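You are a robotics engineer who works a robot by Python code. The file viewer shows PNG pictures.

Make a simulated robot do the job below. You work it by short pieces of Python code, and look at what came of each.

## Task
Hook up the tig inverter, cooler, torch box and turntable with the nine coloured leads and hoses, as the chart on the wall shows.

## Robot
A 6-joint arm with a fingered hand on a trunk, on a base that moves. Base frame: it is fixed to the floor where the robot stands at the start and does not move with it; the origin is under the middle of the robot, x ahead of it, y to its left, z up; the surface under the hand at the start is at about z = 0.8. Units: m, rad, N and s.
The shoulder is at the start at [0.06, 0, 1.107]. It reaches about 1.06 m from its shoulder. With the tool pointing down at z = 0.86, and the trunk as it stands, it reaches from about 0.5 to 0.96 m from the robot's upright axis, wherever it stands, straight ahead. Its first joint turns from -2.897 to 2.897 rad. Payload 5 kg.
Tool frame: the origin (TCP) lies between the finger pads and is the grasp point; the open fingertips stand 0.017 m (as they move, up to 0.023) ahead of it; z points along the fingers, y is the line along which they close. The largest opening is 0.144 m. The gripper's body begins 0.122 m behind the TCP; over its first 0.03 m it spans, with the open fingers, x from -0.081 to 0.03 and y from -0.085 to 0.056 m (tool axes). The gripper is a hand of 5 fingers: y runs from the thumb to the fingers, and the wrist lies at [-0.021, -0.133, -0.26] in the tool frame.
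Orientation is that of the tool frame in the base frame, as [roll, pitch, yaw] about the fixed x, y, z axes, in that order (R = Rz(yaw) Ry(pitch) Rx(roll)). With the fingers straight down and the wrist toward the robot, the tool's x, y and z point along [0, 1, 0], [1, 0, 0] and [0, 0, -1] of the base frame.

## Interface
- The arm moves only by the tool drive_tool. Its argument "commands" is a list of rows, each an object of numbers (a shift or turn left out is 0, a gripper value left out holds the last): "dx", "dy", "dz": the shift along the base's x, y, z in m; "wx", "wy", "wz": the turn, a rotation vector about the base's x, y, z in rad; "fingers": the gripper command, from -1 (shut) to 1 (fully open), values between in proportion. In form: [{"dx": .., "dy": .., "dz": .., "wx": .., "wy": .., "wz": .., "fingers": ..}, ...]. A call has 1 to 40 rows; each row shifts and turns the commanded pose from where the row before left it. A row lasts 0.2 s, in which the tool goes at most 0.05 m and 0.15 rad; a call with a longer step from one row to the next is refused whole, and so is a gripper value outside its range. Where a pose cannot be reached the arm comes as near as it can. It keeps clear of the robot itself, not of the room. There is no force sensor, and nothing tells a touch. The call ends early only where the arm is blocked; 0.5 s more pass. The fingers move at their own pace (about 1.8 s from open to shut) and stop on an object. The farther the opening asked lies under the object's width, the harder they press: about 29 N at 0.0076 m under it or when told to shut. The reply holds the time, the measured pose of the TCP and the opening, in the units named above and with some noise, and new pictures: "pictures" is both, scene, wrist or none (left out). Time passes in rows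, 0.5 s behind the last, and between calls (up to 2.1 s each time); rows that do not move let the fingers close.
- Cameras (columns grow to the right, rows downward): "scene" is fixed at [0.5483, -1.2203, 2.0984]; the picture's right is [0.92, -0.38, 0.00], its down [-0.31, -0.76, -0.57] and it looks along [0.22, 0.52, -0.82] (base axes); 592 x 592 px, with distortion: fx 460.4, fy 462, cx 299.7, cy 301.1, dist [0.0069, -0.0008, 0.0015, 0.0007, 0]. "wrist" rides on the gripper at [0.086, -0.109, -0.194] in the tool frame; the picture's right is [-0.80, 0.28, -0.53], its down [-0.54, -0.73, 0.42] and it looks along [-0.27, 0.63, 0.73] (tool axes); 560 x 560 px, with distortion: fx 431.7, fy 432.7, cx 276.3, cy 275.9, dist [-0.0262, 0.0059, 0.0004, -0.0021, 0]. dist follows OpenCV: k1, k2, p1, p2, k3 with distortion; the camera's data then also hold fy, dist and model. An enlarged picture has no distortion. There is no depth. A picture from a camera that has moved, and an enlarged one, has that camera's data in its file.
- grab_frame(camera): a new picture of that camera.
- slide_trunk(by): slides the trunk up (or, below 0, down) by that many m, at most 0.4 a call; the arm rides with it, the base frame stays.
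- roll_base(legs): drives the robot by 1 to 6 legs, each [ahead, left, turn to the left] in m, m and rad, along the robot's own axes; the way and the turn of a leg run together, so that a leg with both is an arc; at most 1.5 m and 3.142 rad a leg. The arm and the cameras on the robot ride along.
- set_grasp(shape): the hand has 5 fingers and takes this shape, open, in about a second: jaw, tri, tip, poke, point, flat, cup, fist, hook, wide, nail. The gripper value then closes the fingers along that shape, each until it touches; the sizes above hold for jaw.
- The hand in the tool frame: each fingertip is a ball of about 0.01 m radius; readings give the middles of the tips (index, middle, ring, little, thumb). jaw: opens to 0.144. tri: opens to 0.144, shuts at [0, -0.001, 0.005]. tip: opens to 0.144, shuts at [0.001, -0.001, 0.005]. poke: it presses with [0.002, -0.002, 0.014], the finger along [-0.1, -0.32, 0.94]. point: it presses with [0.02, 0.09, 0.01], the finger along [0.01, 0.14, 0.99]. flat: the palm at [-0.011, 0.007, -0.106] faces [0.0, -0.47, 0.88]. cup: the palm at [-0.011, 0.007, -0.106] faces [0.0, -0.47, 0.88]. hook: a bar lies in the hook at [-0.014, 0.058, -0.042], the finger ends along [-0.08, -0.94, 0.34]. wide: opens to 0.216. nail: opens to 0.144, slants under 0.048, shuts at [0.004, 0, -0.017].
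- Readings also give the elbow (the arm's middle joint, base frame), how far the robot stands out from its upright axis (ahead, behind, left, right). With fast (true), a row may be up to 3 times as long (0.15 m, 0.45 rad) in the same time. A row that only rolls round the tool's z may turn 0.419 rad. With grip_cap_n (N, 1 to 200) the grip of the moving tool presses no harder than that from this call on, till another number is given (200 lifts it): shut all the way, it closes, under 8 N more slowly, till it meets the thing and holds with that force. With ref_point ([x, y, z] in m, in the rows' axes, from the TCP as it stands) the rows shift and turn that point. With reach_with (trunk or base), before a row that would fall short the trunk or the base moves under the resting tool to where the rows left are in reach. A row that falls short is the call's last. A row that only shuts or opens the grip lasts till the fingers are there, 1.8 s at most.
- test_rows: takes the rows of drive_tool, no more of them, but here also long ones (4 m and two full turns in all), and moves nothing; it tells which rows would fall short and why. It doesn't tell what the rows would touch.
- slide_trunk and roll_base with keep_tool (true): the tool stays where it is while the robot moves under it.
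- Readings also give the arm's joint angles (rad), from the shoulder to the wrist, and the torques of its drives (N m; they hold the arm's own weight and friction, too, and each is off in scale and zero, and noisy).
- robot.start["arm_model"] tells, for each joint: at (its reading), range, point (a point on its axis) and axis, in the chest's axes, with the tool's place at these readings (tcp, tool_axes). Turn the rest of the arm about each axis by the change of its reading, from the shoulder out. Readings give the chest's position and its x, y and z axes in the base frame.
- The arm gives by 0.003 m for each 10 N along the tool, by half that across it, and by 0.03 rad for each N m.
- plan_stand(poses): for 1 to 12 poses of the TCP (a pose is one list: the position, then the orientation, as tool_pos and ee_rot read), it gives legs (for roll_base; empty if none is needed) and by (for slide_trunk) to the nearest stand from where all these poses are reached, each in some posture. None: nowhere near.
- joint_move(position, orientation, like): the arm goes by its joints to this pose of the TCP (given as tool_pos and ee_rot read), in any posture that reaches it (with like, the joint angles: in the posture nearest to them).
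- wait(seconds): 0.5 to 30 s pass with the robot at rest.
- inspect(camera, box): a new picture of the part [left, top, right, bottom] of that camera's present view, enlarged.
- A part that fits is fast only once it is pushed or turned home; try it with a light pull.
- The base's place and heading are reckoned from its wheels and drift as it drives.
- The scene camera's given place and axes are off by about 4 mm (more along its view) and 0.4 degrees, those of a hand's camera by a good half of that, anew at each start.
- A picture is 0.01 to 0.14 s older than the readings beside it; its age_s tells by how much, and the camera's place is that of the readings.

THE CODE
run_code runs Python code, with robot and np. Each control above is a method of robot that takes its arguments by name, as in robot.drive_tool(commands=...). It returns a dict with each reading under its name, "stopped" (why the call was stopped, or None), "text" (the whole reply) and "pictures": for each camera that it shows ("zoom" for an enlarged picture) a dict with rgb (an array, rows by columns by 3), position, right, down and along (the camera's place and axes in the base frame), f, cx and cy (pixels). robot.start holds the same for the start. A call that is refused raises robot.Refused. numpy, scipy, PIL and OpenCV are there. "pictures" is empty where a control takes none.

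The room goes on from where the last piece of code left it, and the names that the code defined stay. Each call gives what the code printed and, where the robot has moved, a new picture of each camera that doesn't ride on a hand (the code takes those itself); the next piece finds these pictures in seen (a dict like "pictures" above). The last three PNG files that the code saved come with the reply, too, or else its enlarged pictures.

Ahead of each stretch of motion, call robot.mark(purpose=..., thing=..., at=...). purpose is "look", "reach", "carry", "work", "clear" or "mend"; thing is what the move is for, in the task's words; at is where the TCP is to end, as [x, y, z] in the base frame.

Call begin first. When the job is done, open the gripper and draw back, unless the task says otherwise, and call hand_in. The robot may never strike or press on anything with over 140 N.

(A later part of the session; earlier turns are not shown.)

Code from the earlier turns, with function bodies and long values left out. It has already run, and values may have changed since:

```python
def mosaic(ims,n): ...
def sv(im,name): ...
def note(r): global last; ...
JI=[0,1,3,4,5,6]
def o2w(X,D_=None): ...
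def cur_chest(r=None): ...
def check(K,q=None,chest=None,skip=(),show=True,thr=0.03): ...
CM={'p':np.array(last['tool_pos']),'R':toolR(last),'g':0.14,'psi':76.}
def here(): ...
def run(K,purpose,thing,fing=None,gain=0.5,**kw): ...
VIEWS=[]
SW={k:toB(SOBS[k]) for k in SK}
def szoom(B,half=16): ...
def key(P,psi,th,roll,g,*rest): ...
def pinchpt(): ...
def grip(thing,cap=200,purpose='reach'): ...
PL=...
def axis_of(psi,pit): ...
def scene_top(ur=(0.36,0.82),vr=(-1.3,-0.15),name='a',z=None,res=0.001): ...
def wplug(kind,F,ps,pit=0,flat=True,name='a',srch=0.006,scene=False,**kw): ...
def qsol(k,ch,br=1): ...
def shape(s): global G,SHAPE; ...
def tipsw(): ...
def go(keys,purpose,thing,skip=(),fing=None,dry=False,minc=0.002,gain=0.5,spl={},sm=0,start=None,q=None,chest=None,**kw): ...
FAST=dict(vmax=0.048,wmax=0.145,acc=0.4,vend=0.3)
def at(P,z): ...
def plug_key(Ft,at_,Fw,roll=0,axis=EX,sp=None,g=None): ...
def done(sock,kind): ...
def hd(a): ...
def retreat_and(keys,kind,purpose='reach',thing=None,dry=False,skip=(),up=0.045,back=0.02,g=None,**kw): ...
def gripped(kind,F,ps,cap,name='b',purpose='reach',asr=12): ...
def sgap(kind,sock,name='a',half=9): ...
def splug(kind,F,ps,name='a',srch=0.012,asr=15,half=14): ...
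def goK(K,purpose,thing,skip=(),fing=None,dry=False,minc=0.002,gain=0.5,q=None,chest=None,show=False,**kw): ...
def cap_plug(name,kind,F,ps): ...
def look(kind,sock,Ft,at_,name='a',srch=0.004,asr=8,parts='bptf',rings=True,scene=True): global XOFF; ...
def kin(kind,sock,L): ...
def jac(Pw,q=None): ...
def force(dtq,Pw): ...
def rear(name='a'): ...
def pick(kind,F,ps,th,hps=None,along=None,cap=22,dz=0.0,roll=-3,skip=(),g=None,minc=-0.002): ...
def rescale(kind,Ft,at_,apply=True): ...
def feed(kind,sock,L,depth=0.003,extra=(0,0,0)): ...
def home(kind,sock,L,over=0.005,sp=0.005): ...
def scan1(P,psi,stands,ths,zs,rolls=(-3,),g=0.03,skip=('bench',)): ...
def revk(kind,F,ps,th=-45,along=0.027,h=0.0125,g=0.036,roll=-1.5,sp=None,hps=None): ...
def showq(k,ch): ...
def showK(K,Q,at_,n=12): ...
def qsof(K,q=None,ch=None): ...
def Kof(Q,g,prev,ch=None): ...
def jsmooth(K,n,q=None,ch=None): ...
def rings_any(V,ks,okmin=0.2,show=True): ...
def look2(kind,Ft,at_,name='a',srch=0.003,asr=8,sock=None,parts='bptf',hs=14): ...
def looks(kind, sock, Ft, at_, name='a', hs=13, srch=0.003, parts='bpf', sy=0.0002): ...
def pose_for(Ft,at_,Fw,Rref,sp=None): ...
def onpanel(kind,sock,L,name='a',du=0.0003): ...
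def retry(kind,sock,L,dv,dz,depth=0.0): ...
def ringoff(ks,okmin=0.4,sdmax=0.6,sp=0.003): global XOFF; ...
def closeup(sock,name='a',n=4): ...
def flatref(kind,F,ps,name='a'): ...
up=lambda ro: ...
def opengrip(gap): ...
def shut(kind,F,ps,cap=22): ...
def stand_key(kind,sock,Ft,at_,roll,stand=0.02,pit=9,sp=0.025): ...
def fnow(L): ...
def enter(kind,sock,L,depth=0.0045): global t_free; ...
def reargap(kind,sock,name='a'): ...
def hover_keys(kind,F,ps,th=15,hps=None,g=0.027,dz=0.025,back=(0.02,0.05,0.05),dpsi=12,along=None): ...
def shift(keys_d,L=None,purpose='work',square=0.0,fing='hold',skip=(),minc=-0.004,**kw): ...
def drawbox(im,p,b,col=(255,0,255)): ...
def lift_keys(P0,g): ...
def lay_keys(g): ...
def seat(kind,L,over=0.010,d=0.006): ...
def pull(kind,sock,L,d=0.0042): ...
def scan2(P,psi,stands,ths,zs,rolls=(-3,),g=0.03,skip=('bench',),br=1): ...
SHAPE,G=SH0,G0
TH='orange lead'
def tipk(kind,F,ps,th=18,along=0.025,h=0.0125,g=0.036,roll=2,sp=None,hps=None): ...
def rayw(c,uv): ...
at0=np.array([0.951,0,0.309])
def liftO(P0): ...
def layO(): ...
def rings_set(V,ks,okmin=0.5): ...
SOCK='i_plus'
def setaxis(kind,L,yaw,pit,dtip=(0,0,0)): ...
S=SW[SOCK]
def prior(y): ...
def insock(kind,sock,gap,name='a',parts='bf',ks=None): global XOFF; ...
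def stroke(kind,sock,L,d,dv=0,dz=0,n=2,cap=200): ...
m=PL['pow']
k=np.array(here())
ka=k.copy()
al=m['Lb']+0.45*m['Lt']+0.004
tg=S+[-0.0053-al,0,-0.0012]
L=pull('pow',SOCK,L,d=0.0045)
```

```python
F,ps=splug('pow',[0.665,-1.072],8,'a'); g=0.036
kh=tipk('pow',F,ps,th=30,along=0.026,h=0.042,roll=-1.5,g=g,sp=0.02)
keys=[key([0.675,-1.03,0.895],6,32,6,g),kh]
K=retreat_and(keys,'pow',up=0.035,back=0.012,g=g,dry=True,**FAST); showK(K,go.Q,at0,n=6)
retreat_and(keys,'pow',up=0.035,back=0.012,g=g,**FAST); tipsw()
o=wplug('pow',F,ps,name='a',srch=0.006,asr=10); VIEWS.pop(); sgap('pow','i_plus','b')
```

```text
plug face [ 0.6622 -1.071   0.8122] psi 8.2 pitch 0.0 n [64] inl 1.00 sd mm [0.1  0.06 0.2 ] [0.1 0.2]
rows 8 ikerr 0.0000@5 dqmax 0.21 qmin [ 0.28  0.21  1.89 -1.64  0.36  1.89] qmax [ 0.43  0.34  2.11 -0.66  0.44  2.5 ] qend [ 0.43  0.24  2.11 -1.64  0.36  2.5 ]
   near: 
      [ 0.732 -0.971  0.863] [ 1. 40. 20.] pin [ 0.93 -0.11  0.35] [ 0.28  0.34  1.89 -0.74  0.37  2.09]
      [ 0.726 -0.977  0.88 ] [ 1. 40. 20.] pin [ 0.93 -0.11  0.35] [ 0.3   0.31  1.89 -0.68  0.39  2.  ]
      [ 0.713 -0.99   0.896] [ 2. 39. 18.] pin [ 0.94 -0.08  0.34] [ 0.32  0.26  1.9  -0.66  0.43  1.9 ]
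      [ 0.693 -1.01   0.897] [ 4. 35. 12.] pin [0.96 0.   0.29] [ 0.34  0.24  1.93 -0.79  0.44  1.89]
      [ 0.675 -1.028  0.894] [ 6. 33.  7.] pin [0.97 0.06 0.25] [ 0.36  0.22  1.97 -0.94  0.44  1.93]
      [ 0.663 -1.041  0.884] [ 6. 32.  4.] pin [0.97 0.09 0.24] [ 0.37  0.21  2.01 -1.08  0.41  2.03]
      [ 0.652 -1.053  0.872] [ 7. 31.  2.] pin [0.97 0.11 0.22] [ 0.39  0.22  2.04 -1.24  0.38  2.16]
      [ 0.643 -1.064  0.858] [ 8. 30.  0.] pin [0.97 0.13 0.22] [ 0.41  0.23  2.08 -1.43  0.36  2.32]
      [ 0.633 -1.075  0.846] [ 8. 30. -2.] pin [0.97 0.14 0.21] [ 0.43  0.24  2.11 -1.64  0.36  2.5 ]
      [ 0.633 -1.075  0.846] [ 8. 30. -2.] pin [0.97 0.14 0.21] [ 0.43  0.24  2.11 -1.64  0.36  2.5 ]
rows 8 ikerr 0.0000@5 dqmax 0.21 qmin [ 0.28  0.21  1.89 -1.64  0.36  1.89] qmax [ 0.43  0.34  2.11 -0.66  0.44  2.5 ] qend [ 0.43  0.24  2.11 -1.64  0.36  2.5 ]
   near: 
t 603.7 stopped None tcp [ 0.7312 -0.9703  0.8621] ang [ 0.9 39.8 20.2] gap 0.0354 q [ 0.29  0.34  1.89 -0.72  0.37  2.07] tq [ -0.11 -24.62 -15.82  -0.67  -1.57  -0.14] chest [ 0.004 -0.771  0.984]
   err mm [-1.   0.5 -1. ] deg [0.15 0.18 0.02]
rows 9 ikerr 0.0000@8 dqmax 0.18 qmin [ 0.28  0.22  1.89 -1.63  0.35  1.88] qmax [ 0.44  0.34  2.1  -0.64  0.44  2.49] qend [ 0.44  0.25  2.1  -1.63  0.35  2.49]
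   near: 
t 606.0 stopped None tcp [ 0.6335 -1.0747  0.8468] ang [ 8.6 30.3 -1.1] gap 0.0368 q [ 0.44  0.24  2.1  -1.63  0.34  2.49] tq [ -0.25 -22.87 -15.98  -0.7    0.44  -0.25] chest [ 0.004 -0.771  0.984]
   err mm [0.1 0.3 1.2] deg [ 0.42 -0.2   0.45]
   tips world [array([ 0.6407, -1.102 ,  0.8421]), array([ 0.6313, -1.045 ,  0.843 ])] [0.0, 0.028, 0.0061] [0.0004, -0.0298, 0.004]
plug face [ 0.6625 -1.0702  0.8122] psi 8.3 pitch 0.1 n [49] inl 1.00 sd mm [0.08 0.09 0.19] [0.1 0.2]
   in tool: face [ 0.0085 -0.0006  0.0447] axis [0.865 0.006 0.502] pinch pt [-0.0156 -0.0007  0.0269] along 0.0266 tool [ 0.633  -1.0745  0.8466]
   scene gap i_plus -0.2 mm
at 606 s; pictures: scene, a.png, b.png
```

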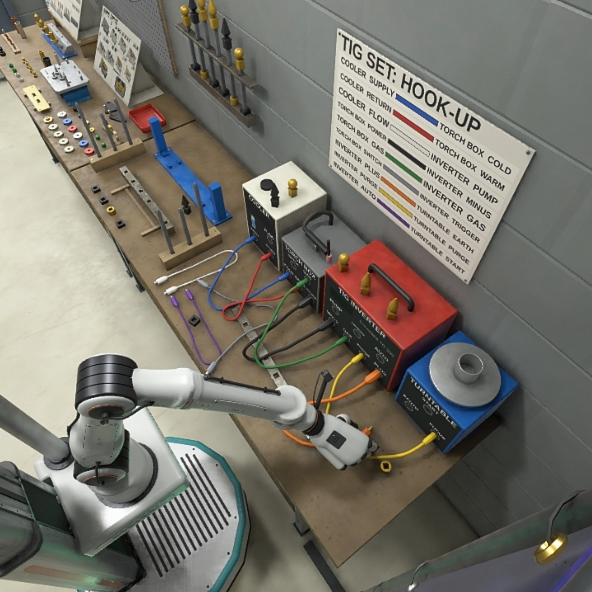

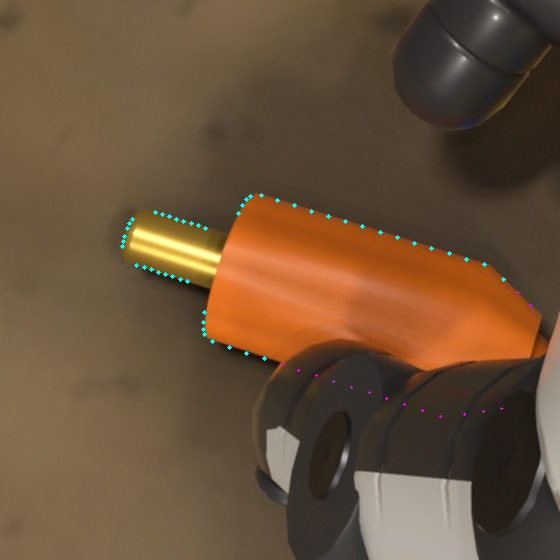

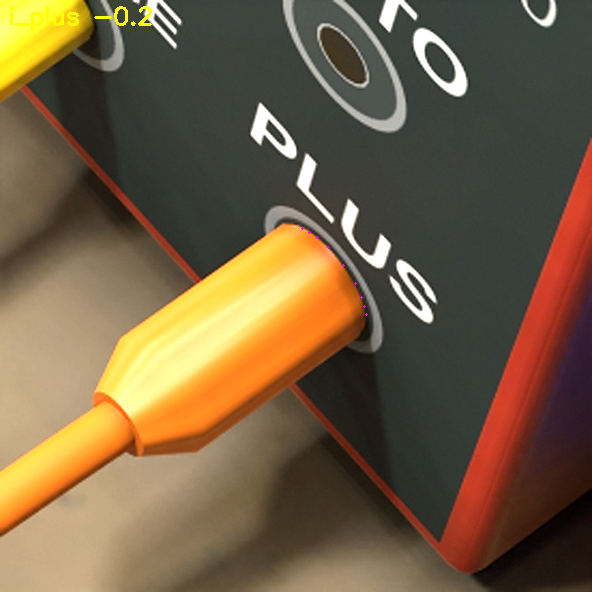

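```python
F,ps=o[0],o[1]; t0=np.array(last['joint torques'])[JI]
k0=tipk('pow',F,ps,th=30,along=0.028,h=0.0113,roll=-2.3,g=g,sp=0.009)
go([k0],'reach',TH,skip=['bench'],gain=0.2,minc=-0.002,spl=dict(acc=0.3,vend=0.1)); tipsw(); print('   touch',force(np.array(last['joint torques'])[JI]-t0,pinchpt())[0])
Ft,at_=gripped('pow',F,ps,15)
SOCK='u_earth'; RO=12; g=CM['g']; P=pinchpt()
via=[key(P+[0.012,-0.002,0.03],6,31,2,g,0.022)]; k=stand_key('pow',SOCK,Ft,at_,RO,stand=0.012,pit=2,sp=0.018); k[2]-=0.002
go(via+[k],'carry',TH,fing='hold',skip=['bench'],spl=dict(acc=0.35,vend=0.12)); tipsw()
L=look('pow',SOCK,Ft,at_,asr=10)
```

```text
rows 4 ikerr 0.0000@0 dqmax 0.08 qmin [ 0.43  0.24  2.1  -1.91  0.35  2.49] qmax [ 0.44  0.3   2.13 -1.63  0.38  2.77] qend [ 0.43  0.3   2.13 -1.91  0.38  2.77]
   near: 
t 607.2 stopped None tcp [ 0.6309 -1.0752  0.8193] ang [ 8.2 30.3 -2.3] gap 0.037 q [ 0.44  0.3   2.13 -1.9   0.37  2.76] tq [  0.06 -17.83 -11.68  -0.73   0.55  -0.42] chest [ 0.004 -0.772  0.984]
   err mm [-0.8 -0.6  4.4] deg [ 0.09 -0.33 -0.11]
   tips world [array([ 0.6379, -1.1027,  0.8151]), array([ 0.6295, -1.0446,  0.8149])] [0.0, 0.028, 0.0061] [0.001, -0.0306, 0.0043]
   touch [0.6 1.8 7.7]
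t 608.7 stopped None tcp [ 0.6309 -1.0746  0.8191] ang [ 8.2 30.3 -2.1] gap 0.0149 q [ 0.44  0.3   2.13 -1.9   0.37  2.76] tq [  0.65 -18.47 -12.45  -0.8    1.17  -0.39] chest [ 0.004 -0.771  0.984]
   tips [0.0009, 0.0155, 0.0061] [0.0022, -0.0238, 0.0058]
   tips world [array([ 0.637 , -1.0896,  0.8149]), array([ 0.6323, -1.0505,  0.8143])] [0.0009, 0.0155, 0.0061] [0.0022, -0.0238, 0.0058]
plug face [ 0.6598 -1.0639  0.8122] psi 16.2 pitch 0.0 n [51] inl 1.00 sd mm [0.08 0.1  0.19] [0.1 0.2]
   in tool: face [ 0.0226 -0.007   0.0207] axis [ 0.858 -0.14   0.495] pinch pt [-0.002  -0.0032  0.0026] along 0.0275 tool [ 0.6311 -1.0749  0.819 ]
rows 8 ikerr 0.0000@5 dqmax 0.30 qmin [ 0.4   0.28  1.64 -1.91  0.35  1.85] qmax [ 0.44  0.47  2.13 -0.82  0.66  2.77] qend [ 0.4   0.47  1.64 -0.82  0.66  1.85]
   near: 
t 610.8 stopped None tcp [ 0.7256 -1.0984  0.864 ] ang [-7.8 30.2 11.6] gap 0.0142 q [ 0.4   0.48  1.64 -0.83  0.66  1.85] tq [  0.01 -28.3  -16.77  -1.27  -1.42  -0.05] chest [ 0.004 -0.772  0.984]
   err mm [ 0.9 -1.  -1. ] deg [-0.53  0.13 -0.02]
   tips world [array([ 0.7275, -1.1129,  0.8561]), array([ 0.7331, -1.0768,  0.865 ])] [0.0009, 0.0154, 0.0062] [0.0021, -0.0222, 0.0053]
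   rings ['u_earth', 'u_start'] shift [-0.7  1.4 -0.4] res 0.1
plug face [ 0.7549 -1.0932  0.8583] psi 1.3 pitch 2.4 n [49, 40] inl 1.00 sd mm [0.06 0.04 0.14] [0.1 0.4]
   tip-socket mm [-12.7   0.6  -0.7] face gap 30.1 | in tool [ 0.0218 -0.0068  0.0209] [ 0.858 -0.162  0.487] th 29.6 e 4.0 along 26.9 | tool-cmd [-0.5  0.7 -0.6]
at 611 s; pictures: scene, b.png, a.png
```

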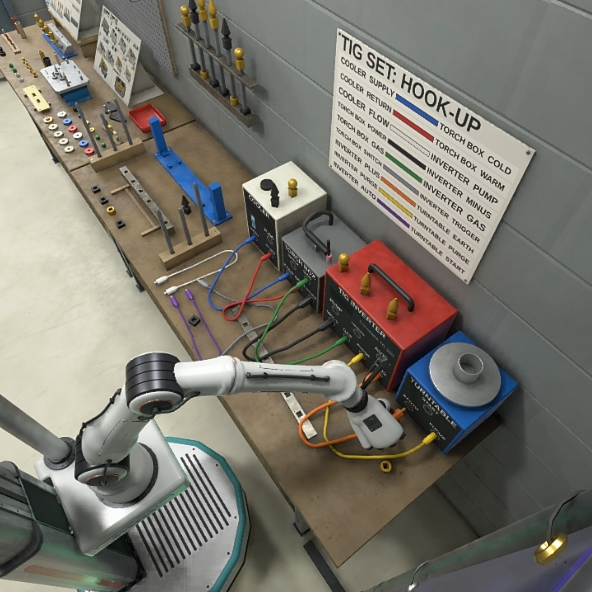

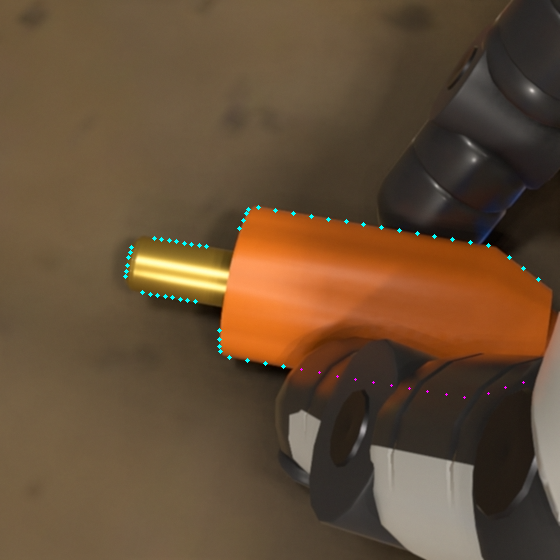

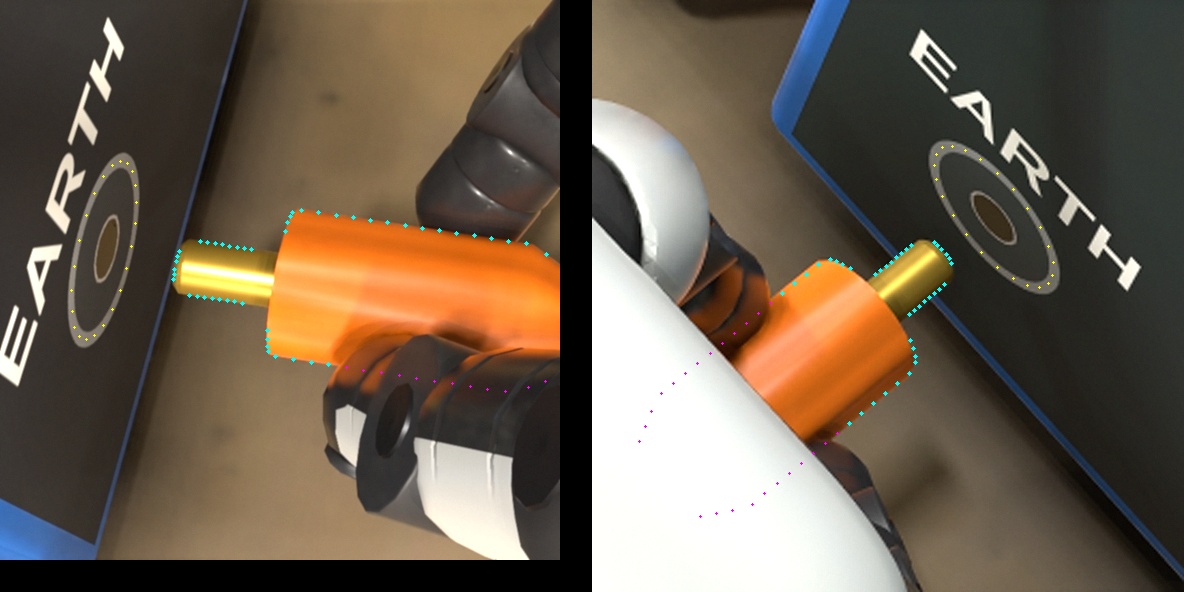

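```python
AXT=axis_of(0,np.radians(0.5))
L,ok=enter('pow',SOCK,L)
if ok:
    shift([([0.009,0,0.0005],0.005)]); tipsw(); print('   force',fnow(L)); L=kin('pow',SOCK,L)
L=insock('pow',SOCK,max(SW[SOCK][0]-L['F'][0],0.005),ks=['u_start','u_purge','i_auto'])
```

```text
rows 2 ikerr 0.0000@0 dqmax 0.07 qmin [ 0.38  0.47  1.56 -0.84  0.66  1.82] qmax [ 0.4   0.51  1.64 -0.83  0.75  1.86] qend [ 0.38  0.51  1.56 -0.84  0.75  1.82]
   near: 
t 611.8 stopped None tcp [ 0.7358 -1.0975  0.8664] ang [-9.6 28.3 11.7] gap 0.0169 q [ 0.38  0.52  1.56 -0.83  0.75  1.81] tq [ -0.4  -29.17 -16.61  -1.27  -1.22  -0.08] chest [ 0.004 -0.772  0.984]
   err mm [ 0.9 -0.  -0.4] deg [ 0.07  0.01 -0.15]
   by kinematics: tip-socket [-2.1  0.5 -0.3] gap 19.6 axis [-0.2  0.6]
rows 3 ikerr 0.0000@2 dqmax 0.01 qmin [ 0.37  0.51  1.54 -0.84  0.75  1.81] qmax [ 0.38  0.53  1.56 -0.83  0.76  1.82] qend [ 0.37  0.53  1.54 -0.83  0.76  1.81]
   near: turn 0.028(ttip@3)
t 612.9 stopped None tcp [ 0.7423 -1.0978  0.8673] ang [-9.5 28.2 11.6] gap 0.0149 q [ 0.38  0.53  1.53 -0.83  0.76  1.8 ] tq [ -0.19 -28.93 -17.07  -1.3   -1.24  -0.07] chest [ 0.004 -0.772  0.984]
   err mm [0.8 0.1 0.2] deg [-0.01  0.1  -0.03]
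   force [-0.4  0.5  0.1]
   by kinematics: tip-socket [ 3.8 -0.5  0.3] gap 13.7 axis [-0.1  0.5]
   entered True
rows 2 ikerr 0.0000@0 dqmax 0.02 qmin [ 0.37  0.53  1.5  -0.83  0.76  1.8 ] qmax [ 0.37  0.55  1.54 -0.83  0.78  1.81] qend [ 0.37  0.55  1.5  -0.83  0.78  1.8 ]
   near: turn 0.019(ttip@2)
t 613.8 stopped None tcp [ 0.7493 -1.0978  0.8667] ang [-9.4 28.2 11.6] gap 0.0149 q [ 0.37  0.55  1.5  -0.82  0.78  1.79] tq [ -0.02 -30.84 -17.98  -1.44  -2.08   0.24] chest [ 0.004 -0.772  0.984]
   err mm [-1.2  0.1 -0.9] deg [-0.01  0.1   0.08]
   tips world [array([ 0.7505, -1.1134,  0.8588]), array([ 0.7557, -1.0763,  0.8671])] [0.0011, 0.0164, 0.0059] [0.0005, -0.0219, 0.0049]
   force [-3.7  1.9 -0.7]
   by kinematics: tip-socket [10.9  0.3 -0.3] gap 6.6 axis [0.  0.5]
      u_start [ 0.   0.5 -2.5] 0.0148 1.0 0.03 True
      u_purge [ 0.   0.  -3.1] 0.0149 0.75 0.03 True
   rings ['u_start', 'u_purge'] shift [-0.2 -0.1  0.5] res 0.1
plug face [ 0.7772 -1.0943  0.8599] psi 0.5 pitch -2.3 n [29, 17] inl 0.96 sd mm [0.1  0.07 0.23] [0.3 0.7]
   face-socket [-7.8 -0.9  0.1] axis off pinch [-2.  -2.7  2.3] along 25.5 pinch-socket [-33.1  -4.5   3.6]
at 614 s; pictures: scene, a.png
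```

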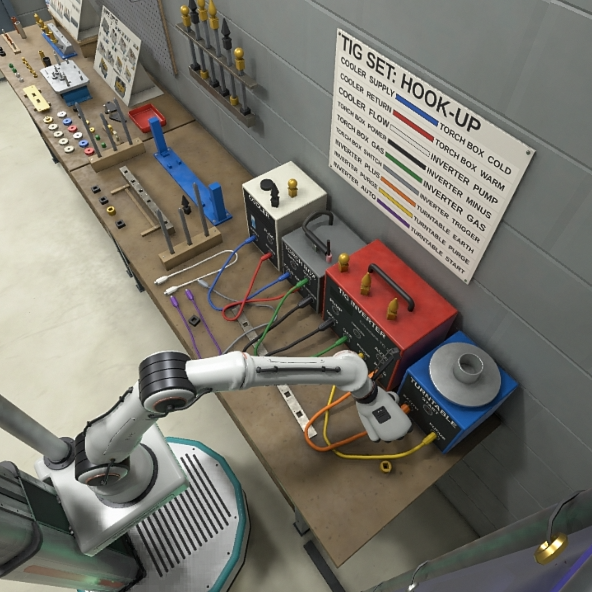

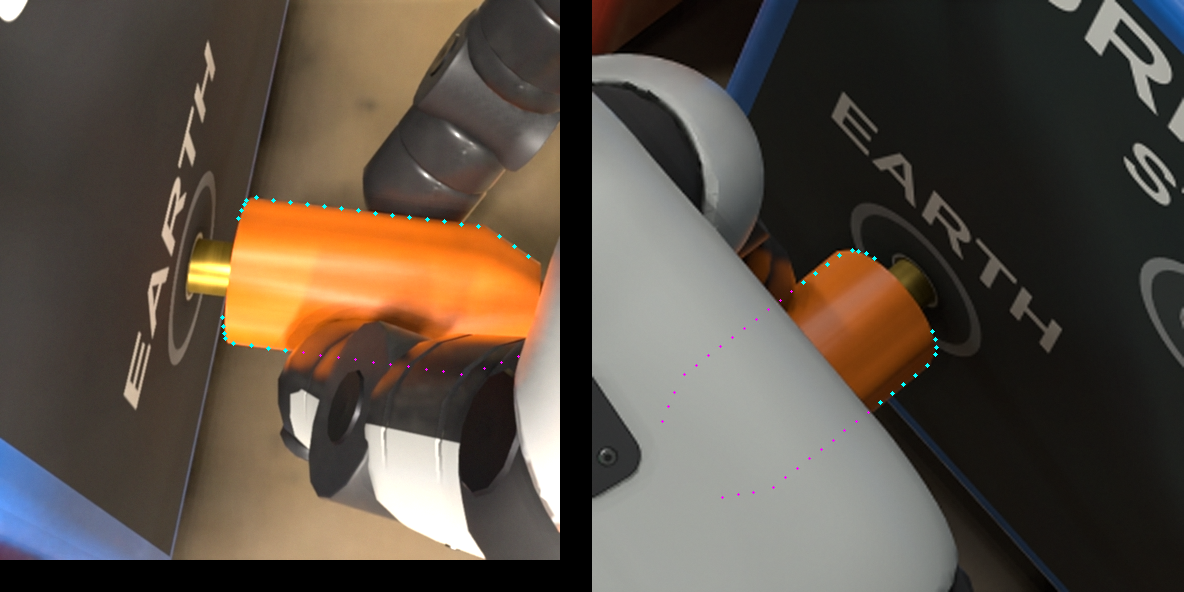

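```python
S=SW[SOCK]; k=np.array(here()); ka=k.copy(); ka[:3]=o2w(last['tool_pos']); ka[6]=0.036
run(np.array([k,ka,ka,ka]),'work',TH,gain=0.0)
tg=S+[-0.0078-al,-0.0005,-0.0018]
go([key(tg+[0.009,-0.001,0.002],-3,36,12,0.036,0.012),key(tg,0,39,12,0.030,0.006)],'work',TH,gain=0.3,spl=dict(acc=0.3,vend=0.1)); tipsw()
L=insock('pow',SOCK,0.0078,ks=['u_start','i_auto'])
```

```text
t 614.9 stopped None tcp [ 0.7504 -1.0991  0.8668] ang [-9.5 28.3 11.5] gap 0.0365 q [ 0.37  0.55  1.5  -0.83  0.77  1.8 ] tq [  0.17 -29.48 -16.73  -1.45  -1.27  -0.04] chest [ 0.005 -0.773  0.984]
   err mm [ 1.1 -1.3  0.1] deg [-0.12  0.07  0.03]
rows 9 ikerr 0.0000@0 dqmax 0.07 qmin [ 0.37  0.42  1.51 -0.89  0.32  1.8 ] qmax [ 0.45  0.55  1.79 -0.83  0.77  2.06] qend [ 0.45  0.42  1.79 -0.89  0.32  2.06]
   near: turn 0.019(ttip@0)
t 617.2 stopped None tcp [ 0.7251 -1.0948  0.86  ] ang [-0.  38.8 12.2] gap 0.0319 q [ 0.45  0.43  1.78 -0.86  0.32  2.02] tq [ -0.28 -26.73 -16.54  -0.65  -1.27  -0.17] chest [ 0.004 -0.773  0.984]
   err mm [ 0.2 -0.4 -0.8] deg [0.16 0.21 0.04]
   tips world [array([ 0.7277, -1.1184,  0.8503]), array([ 0.7278, -1.0669,  0.8628])] [-0.0008, 0.0251, 0.0051] [0.0001, -0.0279, 0.0041]
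      u_start [ 0.  -1.3  0.1] 0.0148 1.0 0.02 True
plug face [ 0.7768 -1.0943  0.8606] psi -0.3 pitch 1.7 n [42, 39] inl 0.93 sd mm [0.08 0.06 0.22] [0.1 0.5]
   face-socket [-8.2 -0.9  0.8] axis off pinch [ 0.5 -0.6 -0.6] along 48.7 pinch-socket [-56.9  -1.1  -1.5]
at 617 s; pictures: scene, a.png
```

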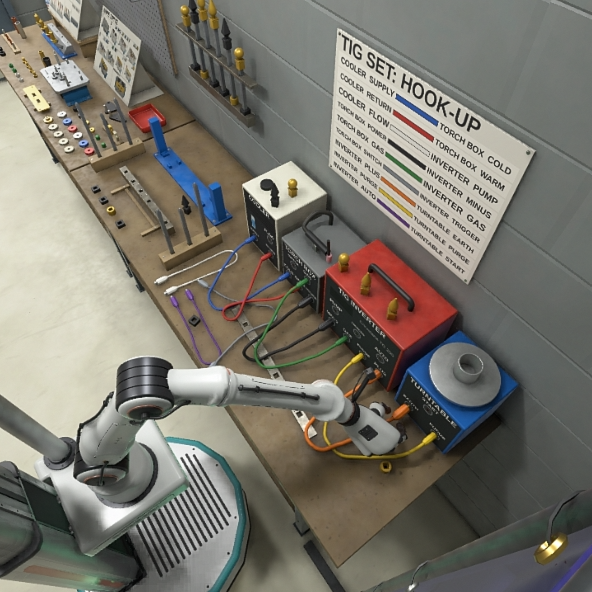

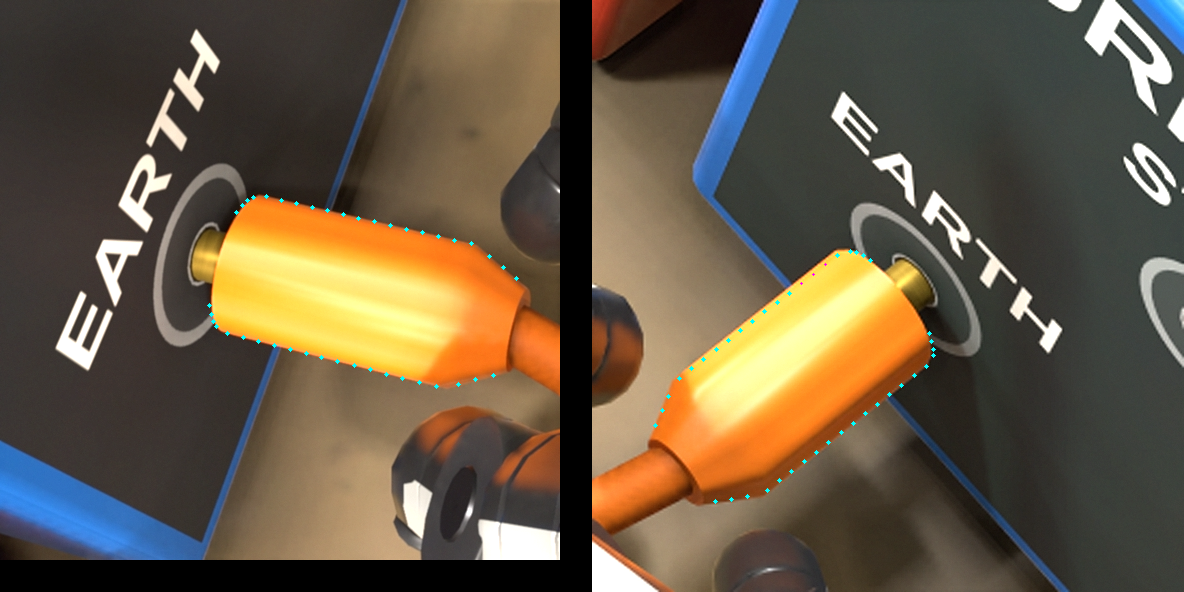

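```python
t_free=np.array(last['joint torques'])[JI]
grip(TH,cap=20,purpose='work'); tipsw(); CM['g']=0.016
L=stroke('pow',SOCK,L,0.0205,0.001,0.003,cap=22,n=3)
im1=sgap('pow',SOCK,None,half=14)
L=pull('pow',SOCK,L,d=0.0045); im2=sgap('pow',SOCK,None,half=14); sv(mosaic([im1,im2],2),'a')
T=scene_top((0.3,0.9),(-1.35,-0.1),'b')
```

```text
t 618.9 stopped None tcp [ 0.7249 -1.095   0.8597] ang [-0.1 38.8 12.2] gap 0.0114 q [ 0.45  0.43  1.78 -0.86  0.32  2.02] tq [ -0.2  -28.2  -16.62  -0.69  -1.65  -0.14] chest [ 0.004 -0.773  0.984]
   tips [0.0011, 0.0154, 0.0045] [-0.0005, -0.0151, 0.0039]
   tips world [array([ 0.7285, -1.1094,  0.8537]), array([ 0.727 , -1.0795,  0.8596])] [0.0011, 0.0154, 0.0045] [-0.0005, -0.0151, 0.0039]
rows 0 ikerr 0.0000@0 dqmax 0.00 qmin [ 0.43  0.47  1.72 -0.85  0.36  2.  ] qmax [ 0.43  0.47  1.72 -0.85  0.36  2.  ] qend [ 0.43  0.47  1.72 -0.85  0.36  2.  ]
   near: 
t 619.9 stopped None tcp [ 0.7348 -1.0963  0.8644] ang [-0.6 38.3 12.3] gap 0.0101 q [ 0.44  0.46  1.73 -0.82  0.37  1.97] tq [ -8.24 -29.25 -24.13  -0.31  -5.86   0.53] chest [ 0.003 -0.771  0.984]
   err mm [-10.6  -2.7   0.8] deg [ 0.29  0.64 -0.47]
   tips world [array([ 0.739 , -1.1106,  0.857 ]), array([ 0.7358, -1.0807,  0.8628])] [0.0008, 0.0155, 0.006] [-0.0024, -0.0149, 0.0043]
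   force [-22.8  -1.7   0.2]
   by kinematics: tip-socket [19.8 -3.   3.5] gap -2.3 axis [-0.9  1.1]
   scene gap u_earth 0.3 mm
rows 4 ikerr 0.0000@0 dqmax 0.01 qmin [ 0.43  0.44  1.71 -0.86  0.34  1.99] qmax [ 0.44  0.47  1.77 -0.84  0.36  2.02] qend [ 0.44  0.44  1.77 -0.86  0.34  2.02]
   near: turn 0.026(itip@0)
t 620.9 stopped None tcp [ 0.7333 -1.0936  0.8637] ang [-0.2 38.8 12.1] gap 0.0094 q [ 0.44  0.44  1.76 -0.85  0.34  2.01] tq [ -1.2  -27.63 -15.88  -0.83  -1.68  -0.26] chest [ 0.005 -0.772  0.985]
   err mm [2.9 0.  0.1] deg [ 0.1   0.09 -0.14]
   force [ 1.5 -2.4 -1.4]
   by kinematics: tip-socket [17.5  0.   4.4] gap -0.0 axis [-0.5  1.7]
   scene gap u_earth 0.1 mm
at 621 s; pictures: scene, a.png, b.png
```

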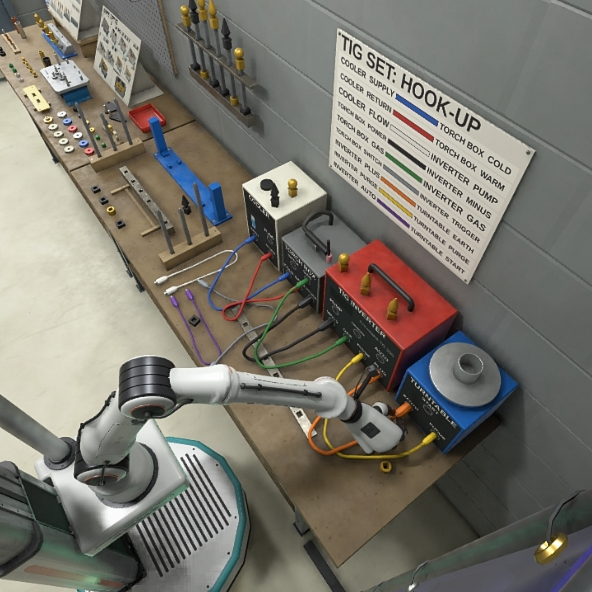

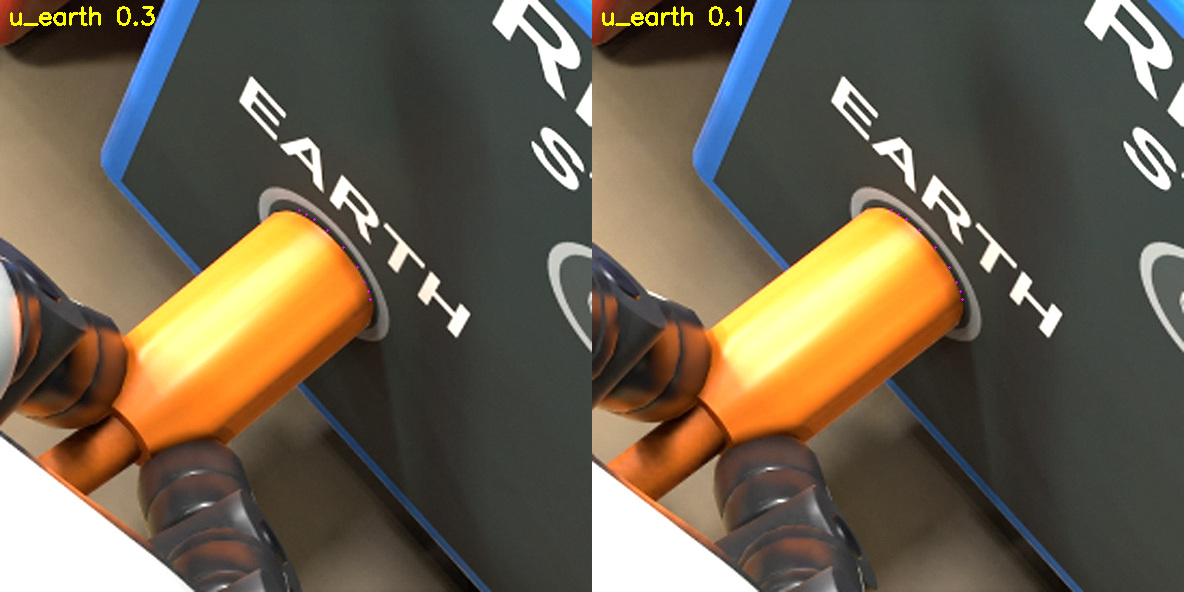

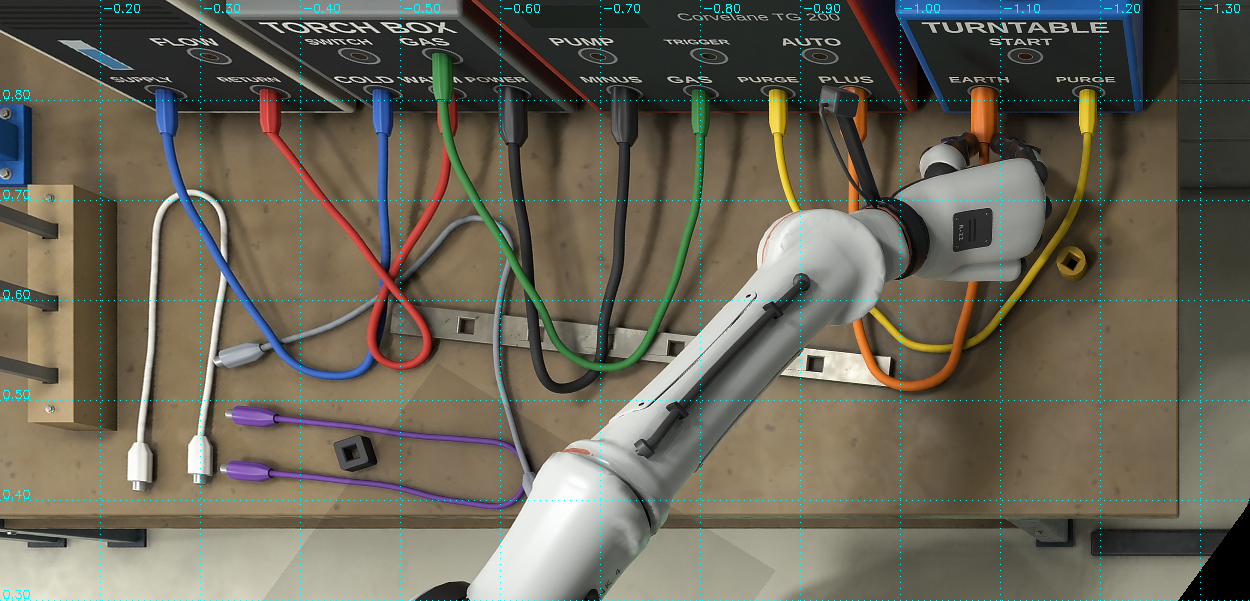

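```python
done(SOCK,'pow'); print(PL['sig'])
a=szoom([0.41,-0.635,0.81],16); b=szoom([0.47,-0.33,0.81],26); sv(mosaic([a['rgb'],b['rgb']],2),'a')
c=szoom([0.60,-0.50,0.82],45); sv(np.array(c['rgb']),'b')
```

```text
{'rb': 0.0096, 'Lb': 0.028, 'Lt': 0.0105, 'rt': 0.0048, 'rp': 0.00525, 'Lp': 0.0096}
at 621 s; pictures: a.png, b.png
```

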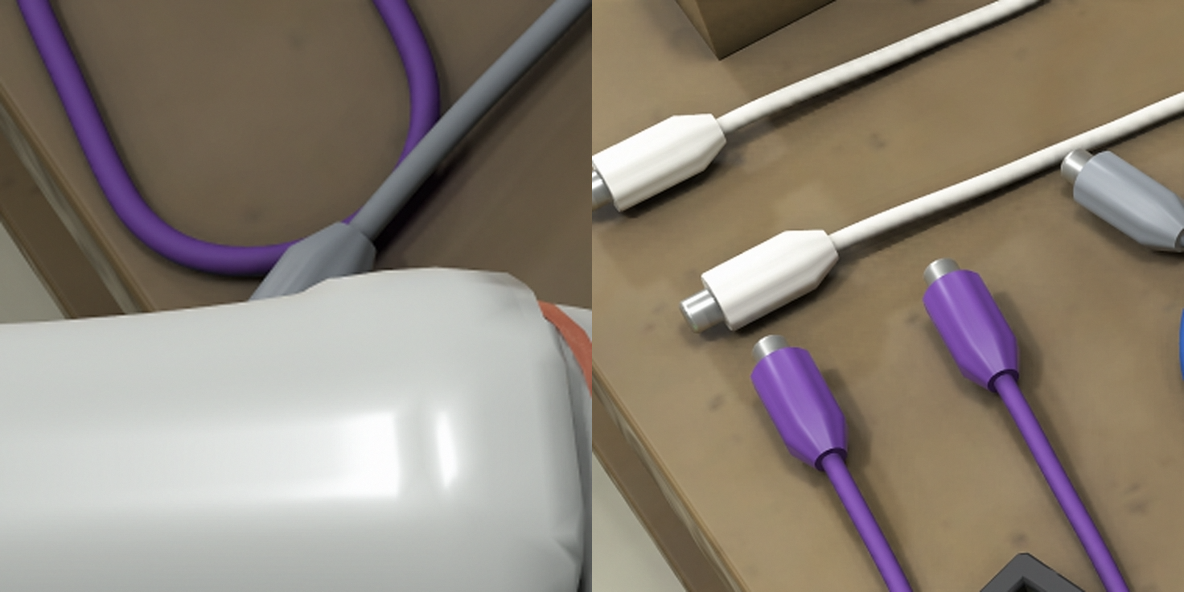

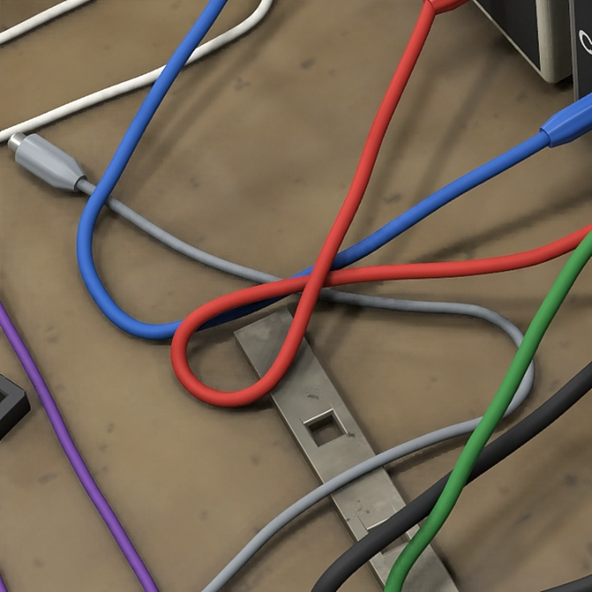

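```python
U1=splug('sig',[0.429,-0.332],88,'a',half=9); U2=splug('sig',[0.485,-0.336],88,None,half=9); W1=splug('sig',[0.427,-0.298],180,None,half=9); W2=splug('sig',[0.42,-0.238],180,None,half=9); GR=splug('sig',[0.541,-0.325],105,None,half=9)
cap_plug('purple2','sig',*U2); cap_plug('white1','sig',*W1); cap_plug('white2','sig',*W2); cap_plug('grey1','sig',*GR)
SH0,G0=SHAPE,G.copy(); SHAPE='nail'; G=np.array([0.003,0,-0.0176]); ch=cur_chest()
scan2(at(U1[0]-0.018*hd(U1[1]),0.0145),U1[1],[(0.005,-0.772,0)],(15,),(0.984,),g=0.027)
Ft_s,at_s=np.array([0.0195,-0.0015,-0.008]),np.array([0.966,-0.02,0.259])
for s_,ros in (('i_auto',(5,10,28,34)),('u_start',(8,15,25))):
  for ro in ros:
    k=np.array(plug_key(Ft_s,at_s,SW[s_]+[0.003,0,0],ro,g=0.019)[:7]); print(s_,ro,end=' '); check([k],q=qsol(k,ch),chest=ch)
SHAPE,G=SH0,G0
```

```text
plug face [ 0.4302 -0.3358  0.8097] psi 84.5 pitch 0.1 n [60] inl 1.00 sd mm [0.07 0.18 0.2 ] [0.2 0.2]
plug face [ 0.4848 -0.3411  0.8097] psi 84.3 pitch 0.1 n [59] inl 1.00 sd mm [0.07 0.18 0.2 ] [0.2 0.2]
plug face [ 0.4259 -0.303   0.8098] psi 179.2 pitch 0.0 n [64] inl 1.00 sd mm [0.08 0.17 0.2 ] [0.3 0.2]
plug face [ 0.4188 -0.2428  0.8097] psi 178.6 pitch 0.0 n [64] inl 1.00 sd mm [0.08 0.18 0.2 ] [0.3 0.2]
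plug face [ 0.5405 -0.3288  0.8097] psi 106.6 pitch 0.1 n [62] inl 0.98 sd mm [0.08 0.18 0.2 ] [0.2 0.2]
   (0.005, -0.772) 0.984 psi 84 th 15 ro -3 [-1.03  0.21  2.23 -1.48  0.61  2.18] purple2 -0.005(iDIP), collar 0.009(lPIP), white1 0.032(itip)
i_auto 5 rows 0 ikerr 0.0000@0 dqmax 0.00 qmin [ 0.12  0.56  1.31 -0.97  1.25  1.48] qmax [ 0.12  0.56  1.31 -0.97  1.25  1.48] qend [ 0.12  0.56  1.31 -0.97  1.25  1.48]
   near: inv 0.004(ttip@0), F3 0.007(cam@0), turn 0.019(iPIP@0)
i_auto 10 rows 0 ikerr 0.0000@0 dqmax 0.00 qmin [ 0.15  0.57  1.28 -0.86  1.25  1.4 ] qmax [ 0.15  0.57  1.28 -0.86  1.25  1.4 ] qend [ 0.15  0.57  1.28 -0.86  1.25  1.4 ]
   near: inv 0.004(ttip@0), F4 0.015(cam@0), turn 0.017(iPIP@0), F3 0.027(cam@0)
i_auto 28 rows 0 ikerr 0.0000@0 dqmax 0.00 qmin [ 0.28  0.62  1.16 -0.5   1.33  1.12] qmax [ 0.28  0.62  1.16 -0.5   1.33  1.12] qend [ 0.28  0.62  1.16 -0.5   1.33  1.12]
   near: inv 0.004(ttip@0), F4 0.011(cam@0), turn 0.015(iPIP@0)
i_auto 34 rows 0 ikerr 0.0000@0 dqmax 0.00 qmin [ 0.32  0.64  1.12 -0.4   1.38  1.03] qmax [ 0.32  0.64  1.12 -0.4   1.38  1.03] qend [ 0.32  0.64  1.12 -0.4   1.38  1.03]
   near: inv 0.004(ttip@0), turn 0.015(iPIP@0), F4 0.029(cam@0)
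u_start 8 rows 0 ikerr 0.0000@0 dqmax 0.00 qmin [ 0.41  0.74  1.02 -0.78  1.2   1.12] qmax [ 0.41  0.74  1.02 -0.78  1.2   1.12] qend [ 0.41  0.74  1.02 -0.78  1.2   1.12]
   near: turn 0.004(ttip@0)
u_start 15 rows 0 ikerr 0.0000@0 dqmax 0.00 qmin [ 0.45  0.79  0.91 -0.66  1.3   0.98] qmax [ 0.45  0.79  0.91 -0.66  1.3   0.98] qend [ 0.45  0.79  0.91 -0.66  1.3   0.98]
   near: turn 0.004(ttip@0)
u_start 25 rows 0 ikerr 0.0000@0 dqmax 0.00 qmin [ 0.51  0.89  0.7  -0.54  1.5   0.8 ] qmax [ 0.51  0.89  0.7  -0.54  1.5   0.8 ] qend [ 0.51  0.89  0.7  -0.54  1.5   0.8 ]
   near: turn 0.004(ttip@0)
at 621 s; pictures: a.png
```

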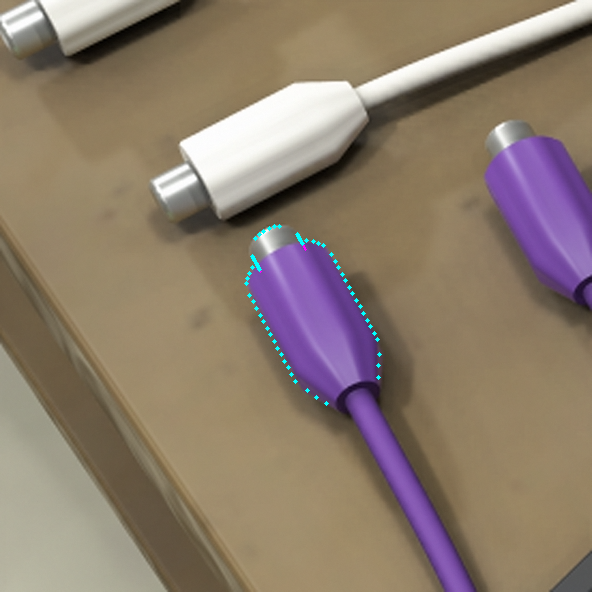

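```python
g=0.034; F,ps=U1; Pp=at(F-0.018*hd(ps),0.0145)
keys=[key([0.68,-1.07,0.97],6,26,8,g),key([0.57,-0.78,1.03],30,12,0,g),key([0.46,-0.47,0.97],68,12,-3,g),key(Pp+[-0.003,-0.01,0.095],ps-3,13,-3,g)]
K=retreat_and(keys,'pow',up=0.035,back=0.012,g=g,dry=True,**FAST); showK(K,go.Q,at0,n=8)
retreat_and(keys,'pow',thing='purple lead',up=0.035,back=0.012,g=g,**FAST); TH='purple lead'
shape('nail'); CM['g']=0.14
k0=np.array(here()); k1=np.array(key(Pp+[-0.003,0,0.027],ps,13,-3,0.027)); ts=(0,0.05,0.14,0.27,0.42,0.58,0.73,0.86,0.95,1.0)
K1=np.array([k0+(k1-k0)*t for t in ts]); K1[1:,6]=0.027
goK(K1,'reach',TH,skip=['bench']); tipsw(); XOFF=np.zeros(6)
sgap('pow','u_earth','b')
o=wplug('sig',F,ps,name='a',srch=0.004); VIEWS.pop()
```

```text
rows 21 ikerr 0.0000@8 dqmax 0.26 qmin [-1.04 -0.27  1.74 -1.13  0.34  1.25] qmax [ 0.46  0.44  2.17 -0.62  1.16  2.03] qend [-1.04 -0.01  2.13 -1.13  0.86  1.64]
   near: 
      [ 0.733 -1.094  0.864] [-0. 39. 12.] pin [ 0.93 -0.07  0.35] [ 0.44  0.44  1.77 -0.87  0.34  2.03]
      [ 0.718 -1.098  0.904] [ 1. 38. 12.] pin [ 0.94 -0.06  0.33] [ 0.46  0.36  1.76 -0.69  0.41  1.77]
      [ 0.677 -1.061  0.969] [ 6. 27.  8.] pin [0.98 0.09 0.15] [ 0.41  0.21  1.74 -0.63  0.73  1.33]
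      [ 0.643 -0.979  0.993] [14. 22.  5.] pin [0.97 0.23 0.06] [ 0.28  0.05  1.85 -0.72  0.84  1.27]
      [ 0.61  -0.893  1.01 ] [21. 17.  3.] pin [ 0.93  0.36 -0.01] [ 0.1  -0.08  1.95 -0.82  0.97  1.25]
      [ 0.578 -0.806  1.019] [29. 14.  1.] pin [ 0.87  0.48 -0.06] [-0.1  -0.19  2.03 -0.91  1.08  1.25]
      [ 0.546 -0.718  1.017] [38. 13. -0.] pin [ 0.78  0.61 -0.09] [-0.32 -0.25  2.09 -0.98  1.15  1.29]
      [ 0.515 -0.631  1.005] [48. 12. -1.] pin [ 0.66  0.74 -0.1 ] [-0.54 -0.27  2.14 -1.03  1.15  1.35]
      [ 0.485 -0.544  0.988] [59. 12. -2.] pin [ 0.51  0.85 -0.1 ] [-0.74 -0.24  2.17 -1.06  1.12  1.42]
      [ 0.455 -0.459  0.964] [70. 12. -3.] pin [ 0.35  0.93 -0.1 ] [-0.91 -0.16  2.16 -1.09  1.04  1.5 ]
      [ 0.431 -0.385  0.925] [79. 13. -3.] pin [ 0.19  0.98 -0.09] [-1.02 -0.04  2.14 -1.12  0.9   1.61]
      [ 0.425 -0.366  0.914] [81. 13. -3.] pin [ 0.15  0.98 -0.09] [-1.04 -0.01  2.13 -1.13  0.86  1.64]
rows 21 ikerr 0.0000@8 dqmax 0.26 qmin [-1.04 -0.27  1.74 -1.13  0.34  1.25] qmax [ 0.46  0.44  2.17 -0.62  1.16  2.03] qend [-1.04 -0.01  2.13 -1.13  0.86  1.64]
   near: 
t 621.9 stopped None tcp [ 0.7342 -1.0937  0.8634] ang [-0.  38.8 12.2] gap 0.0378 q [ 0.44  0.44  1.76 -0.84  0.34  2.  ] tq [  0.11 -27.48 -16.27  -0.72  -1.48  -0.15] chest [ 0.005 -0.771  0.985]
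   err mm [ 0.9 -0.1 -0.3] deg [ 0.2   0.13 -0.02]
rows 21 ikerr 0.0000@0 dqmax 0.25 qmin [-1.04 -0.27  1.74 -1.13  0.34  1.25] qmax [ 0.46  0.44  2.17 -0.62  1.16  2.01] qend [-1.04 -0.01  2.14 -1.13  0.86  1.64]
   near: 
t 627.3 stopped None tcp [ 0.4248 -0.3649  0.9138] ang [81.4 12.9 -3. ] gap 0.038 q [-1.04 -0.01  2.14 -1.13  0.86  1.63] tq [ -0.08 -17.21 -15.54  -1.87  -0.71   0.05] chest [ 0.004 -0.771  0.985]
   err mm [-0.1  0.8  0. ] deg [-0.09  0.02 -0.07]
t 628.2 stopped None tcp [ 0.4248 -0.3648  0.9138] ang [81.4 12.9 -3. ] gap 0.1323 q [-1.04 -0.01  2.14 -1.13  0.86  1.63] tq [  0.14 -17.09 -15.95  -1.85  -0.65  -0.02] chest [ 0.004 -0.771  0.985]
rows 9 ikerr 0.0000@0 dqmax 0.05 qmin [-1.04 -0.01  2.14 -1.34  0.68  1.64] qmax [-1.04  0.16  2.2  -1.13  0.86  1.98] qend [-1.04  0.16  2.2  -1.34  0.68  1.98]
   near: purple2 0.020(iDIP@9)
t 630.7 stopped None tcp [ 0.427  -0.3543  0.8232] ang [84.6 12.9 -3.2] gap 0.0288 q [-1.03  0.15  2.21 -1.34  0.67  1.97] tq [  0.09 -19.57 -13.84  -1.42   0.06  -0.06] chest [ 0.004 -0.77   0.985]
   err mm [ 0.6 -1.5 -0.6] deg [-0.16 -0.15  0.1 ]
   tips world [array([ 0.4486, -0.3557,  0.8417]), array([ 0.3996, -0.3529,  0.8408])] [0.0045, 0.0226, -0.0167] [0.0031, -0.0264, -0.0189]
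   scene gap u_earth -0.1 mm
plug face [ 0.4307 -0.3359  0.8098] psi 85.2 pitch 0.0 n [54] inl 1.00 sd mm [0.11 0.06 0.19] [0.2 0.2]
   in tool: face [0.0146 0.0019 0.0172] axis [ 0.975 -0.008  0.222] pinch pt [-0.0069  0.0021  0.0306] along 0.0191 tool [ 0.4264 -0.3537  0.8232]
at 631 s; pictures: scene, b.png, a.png
```

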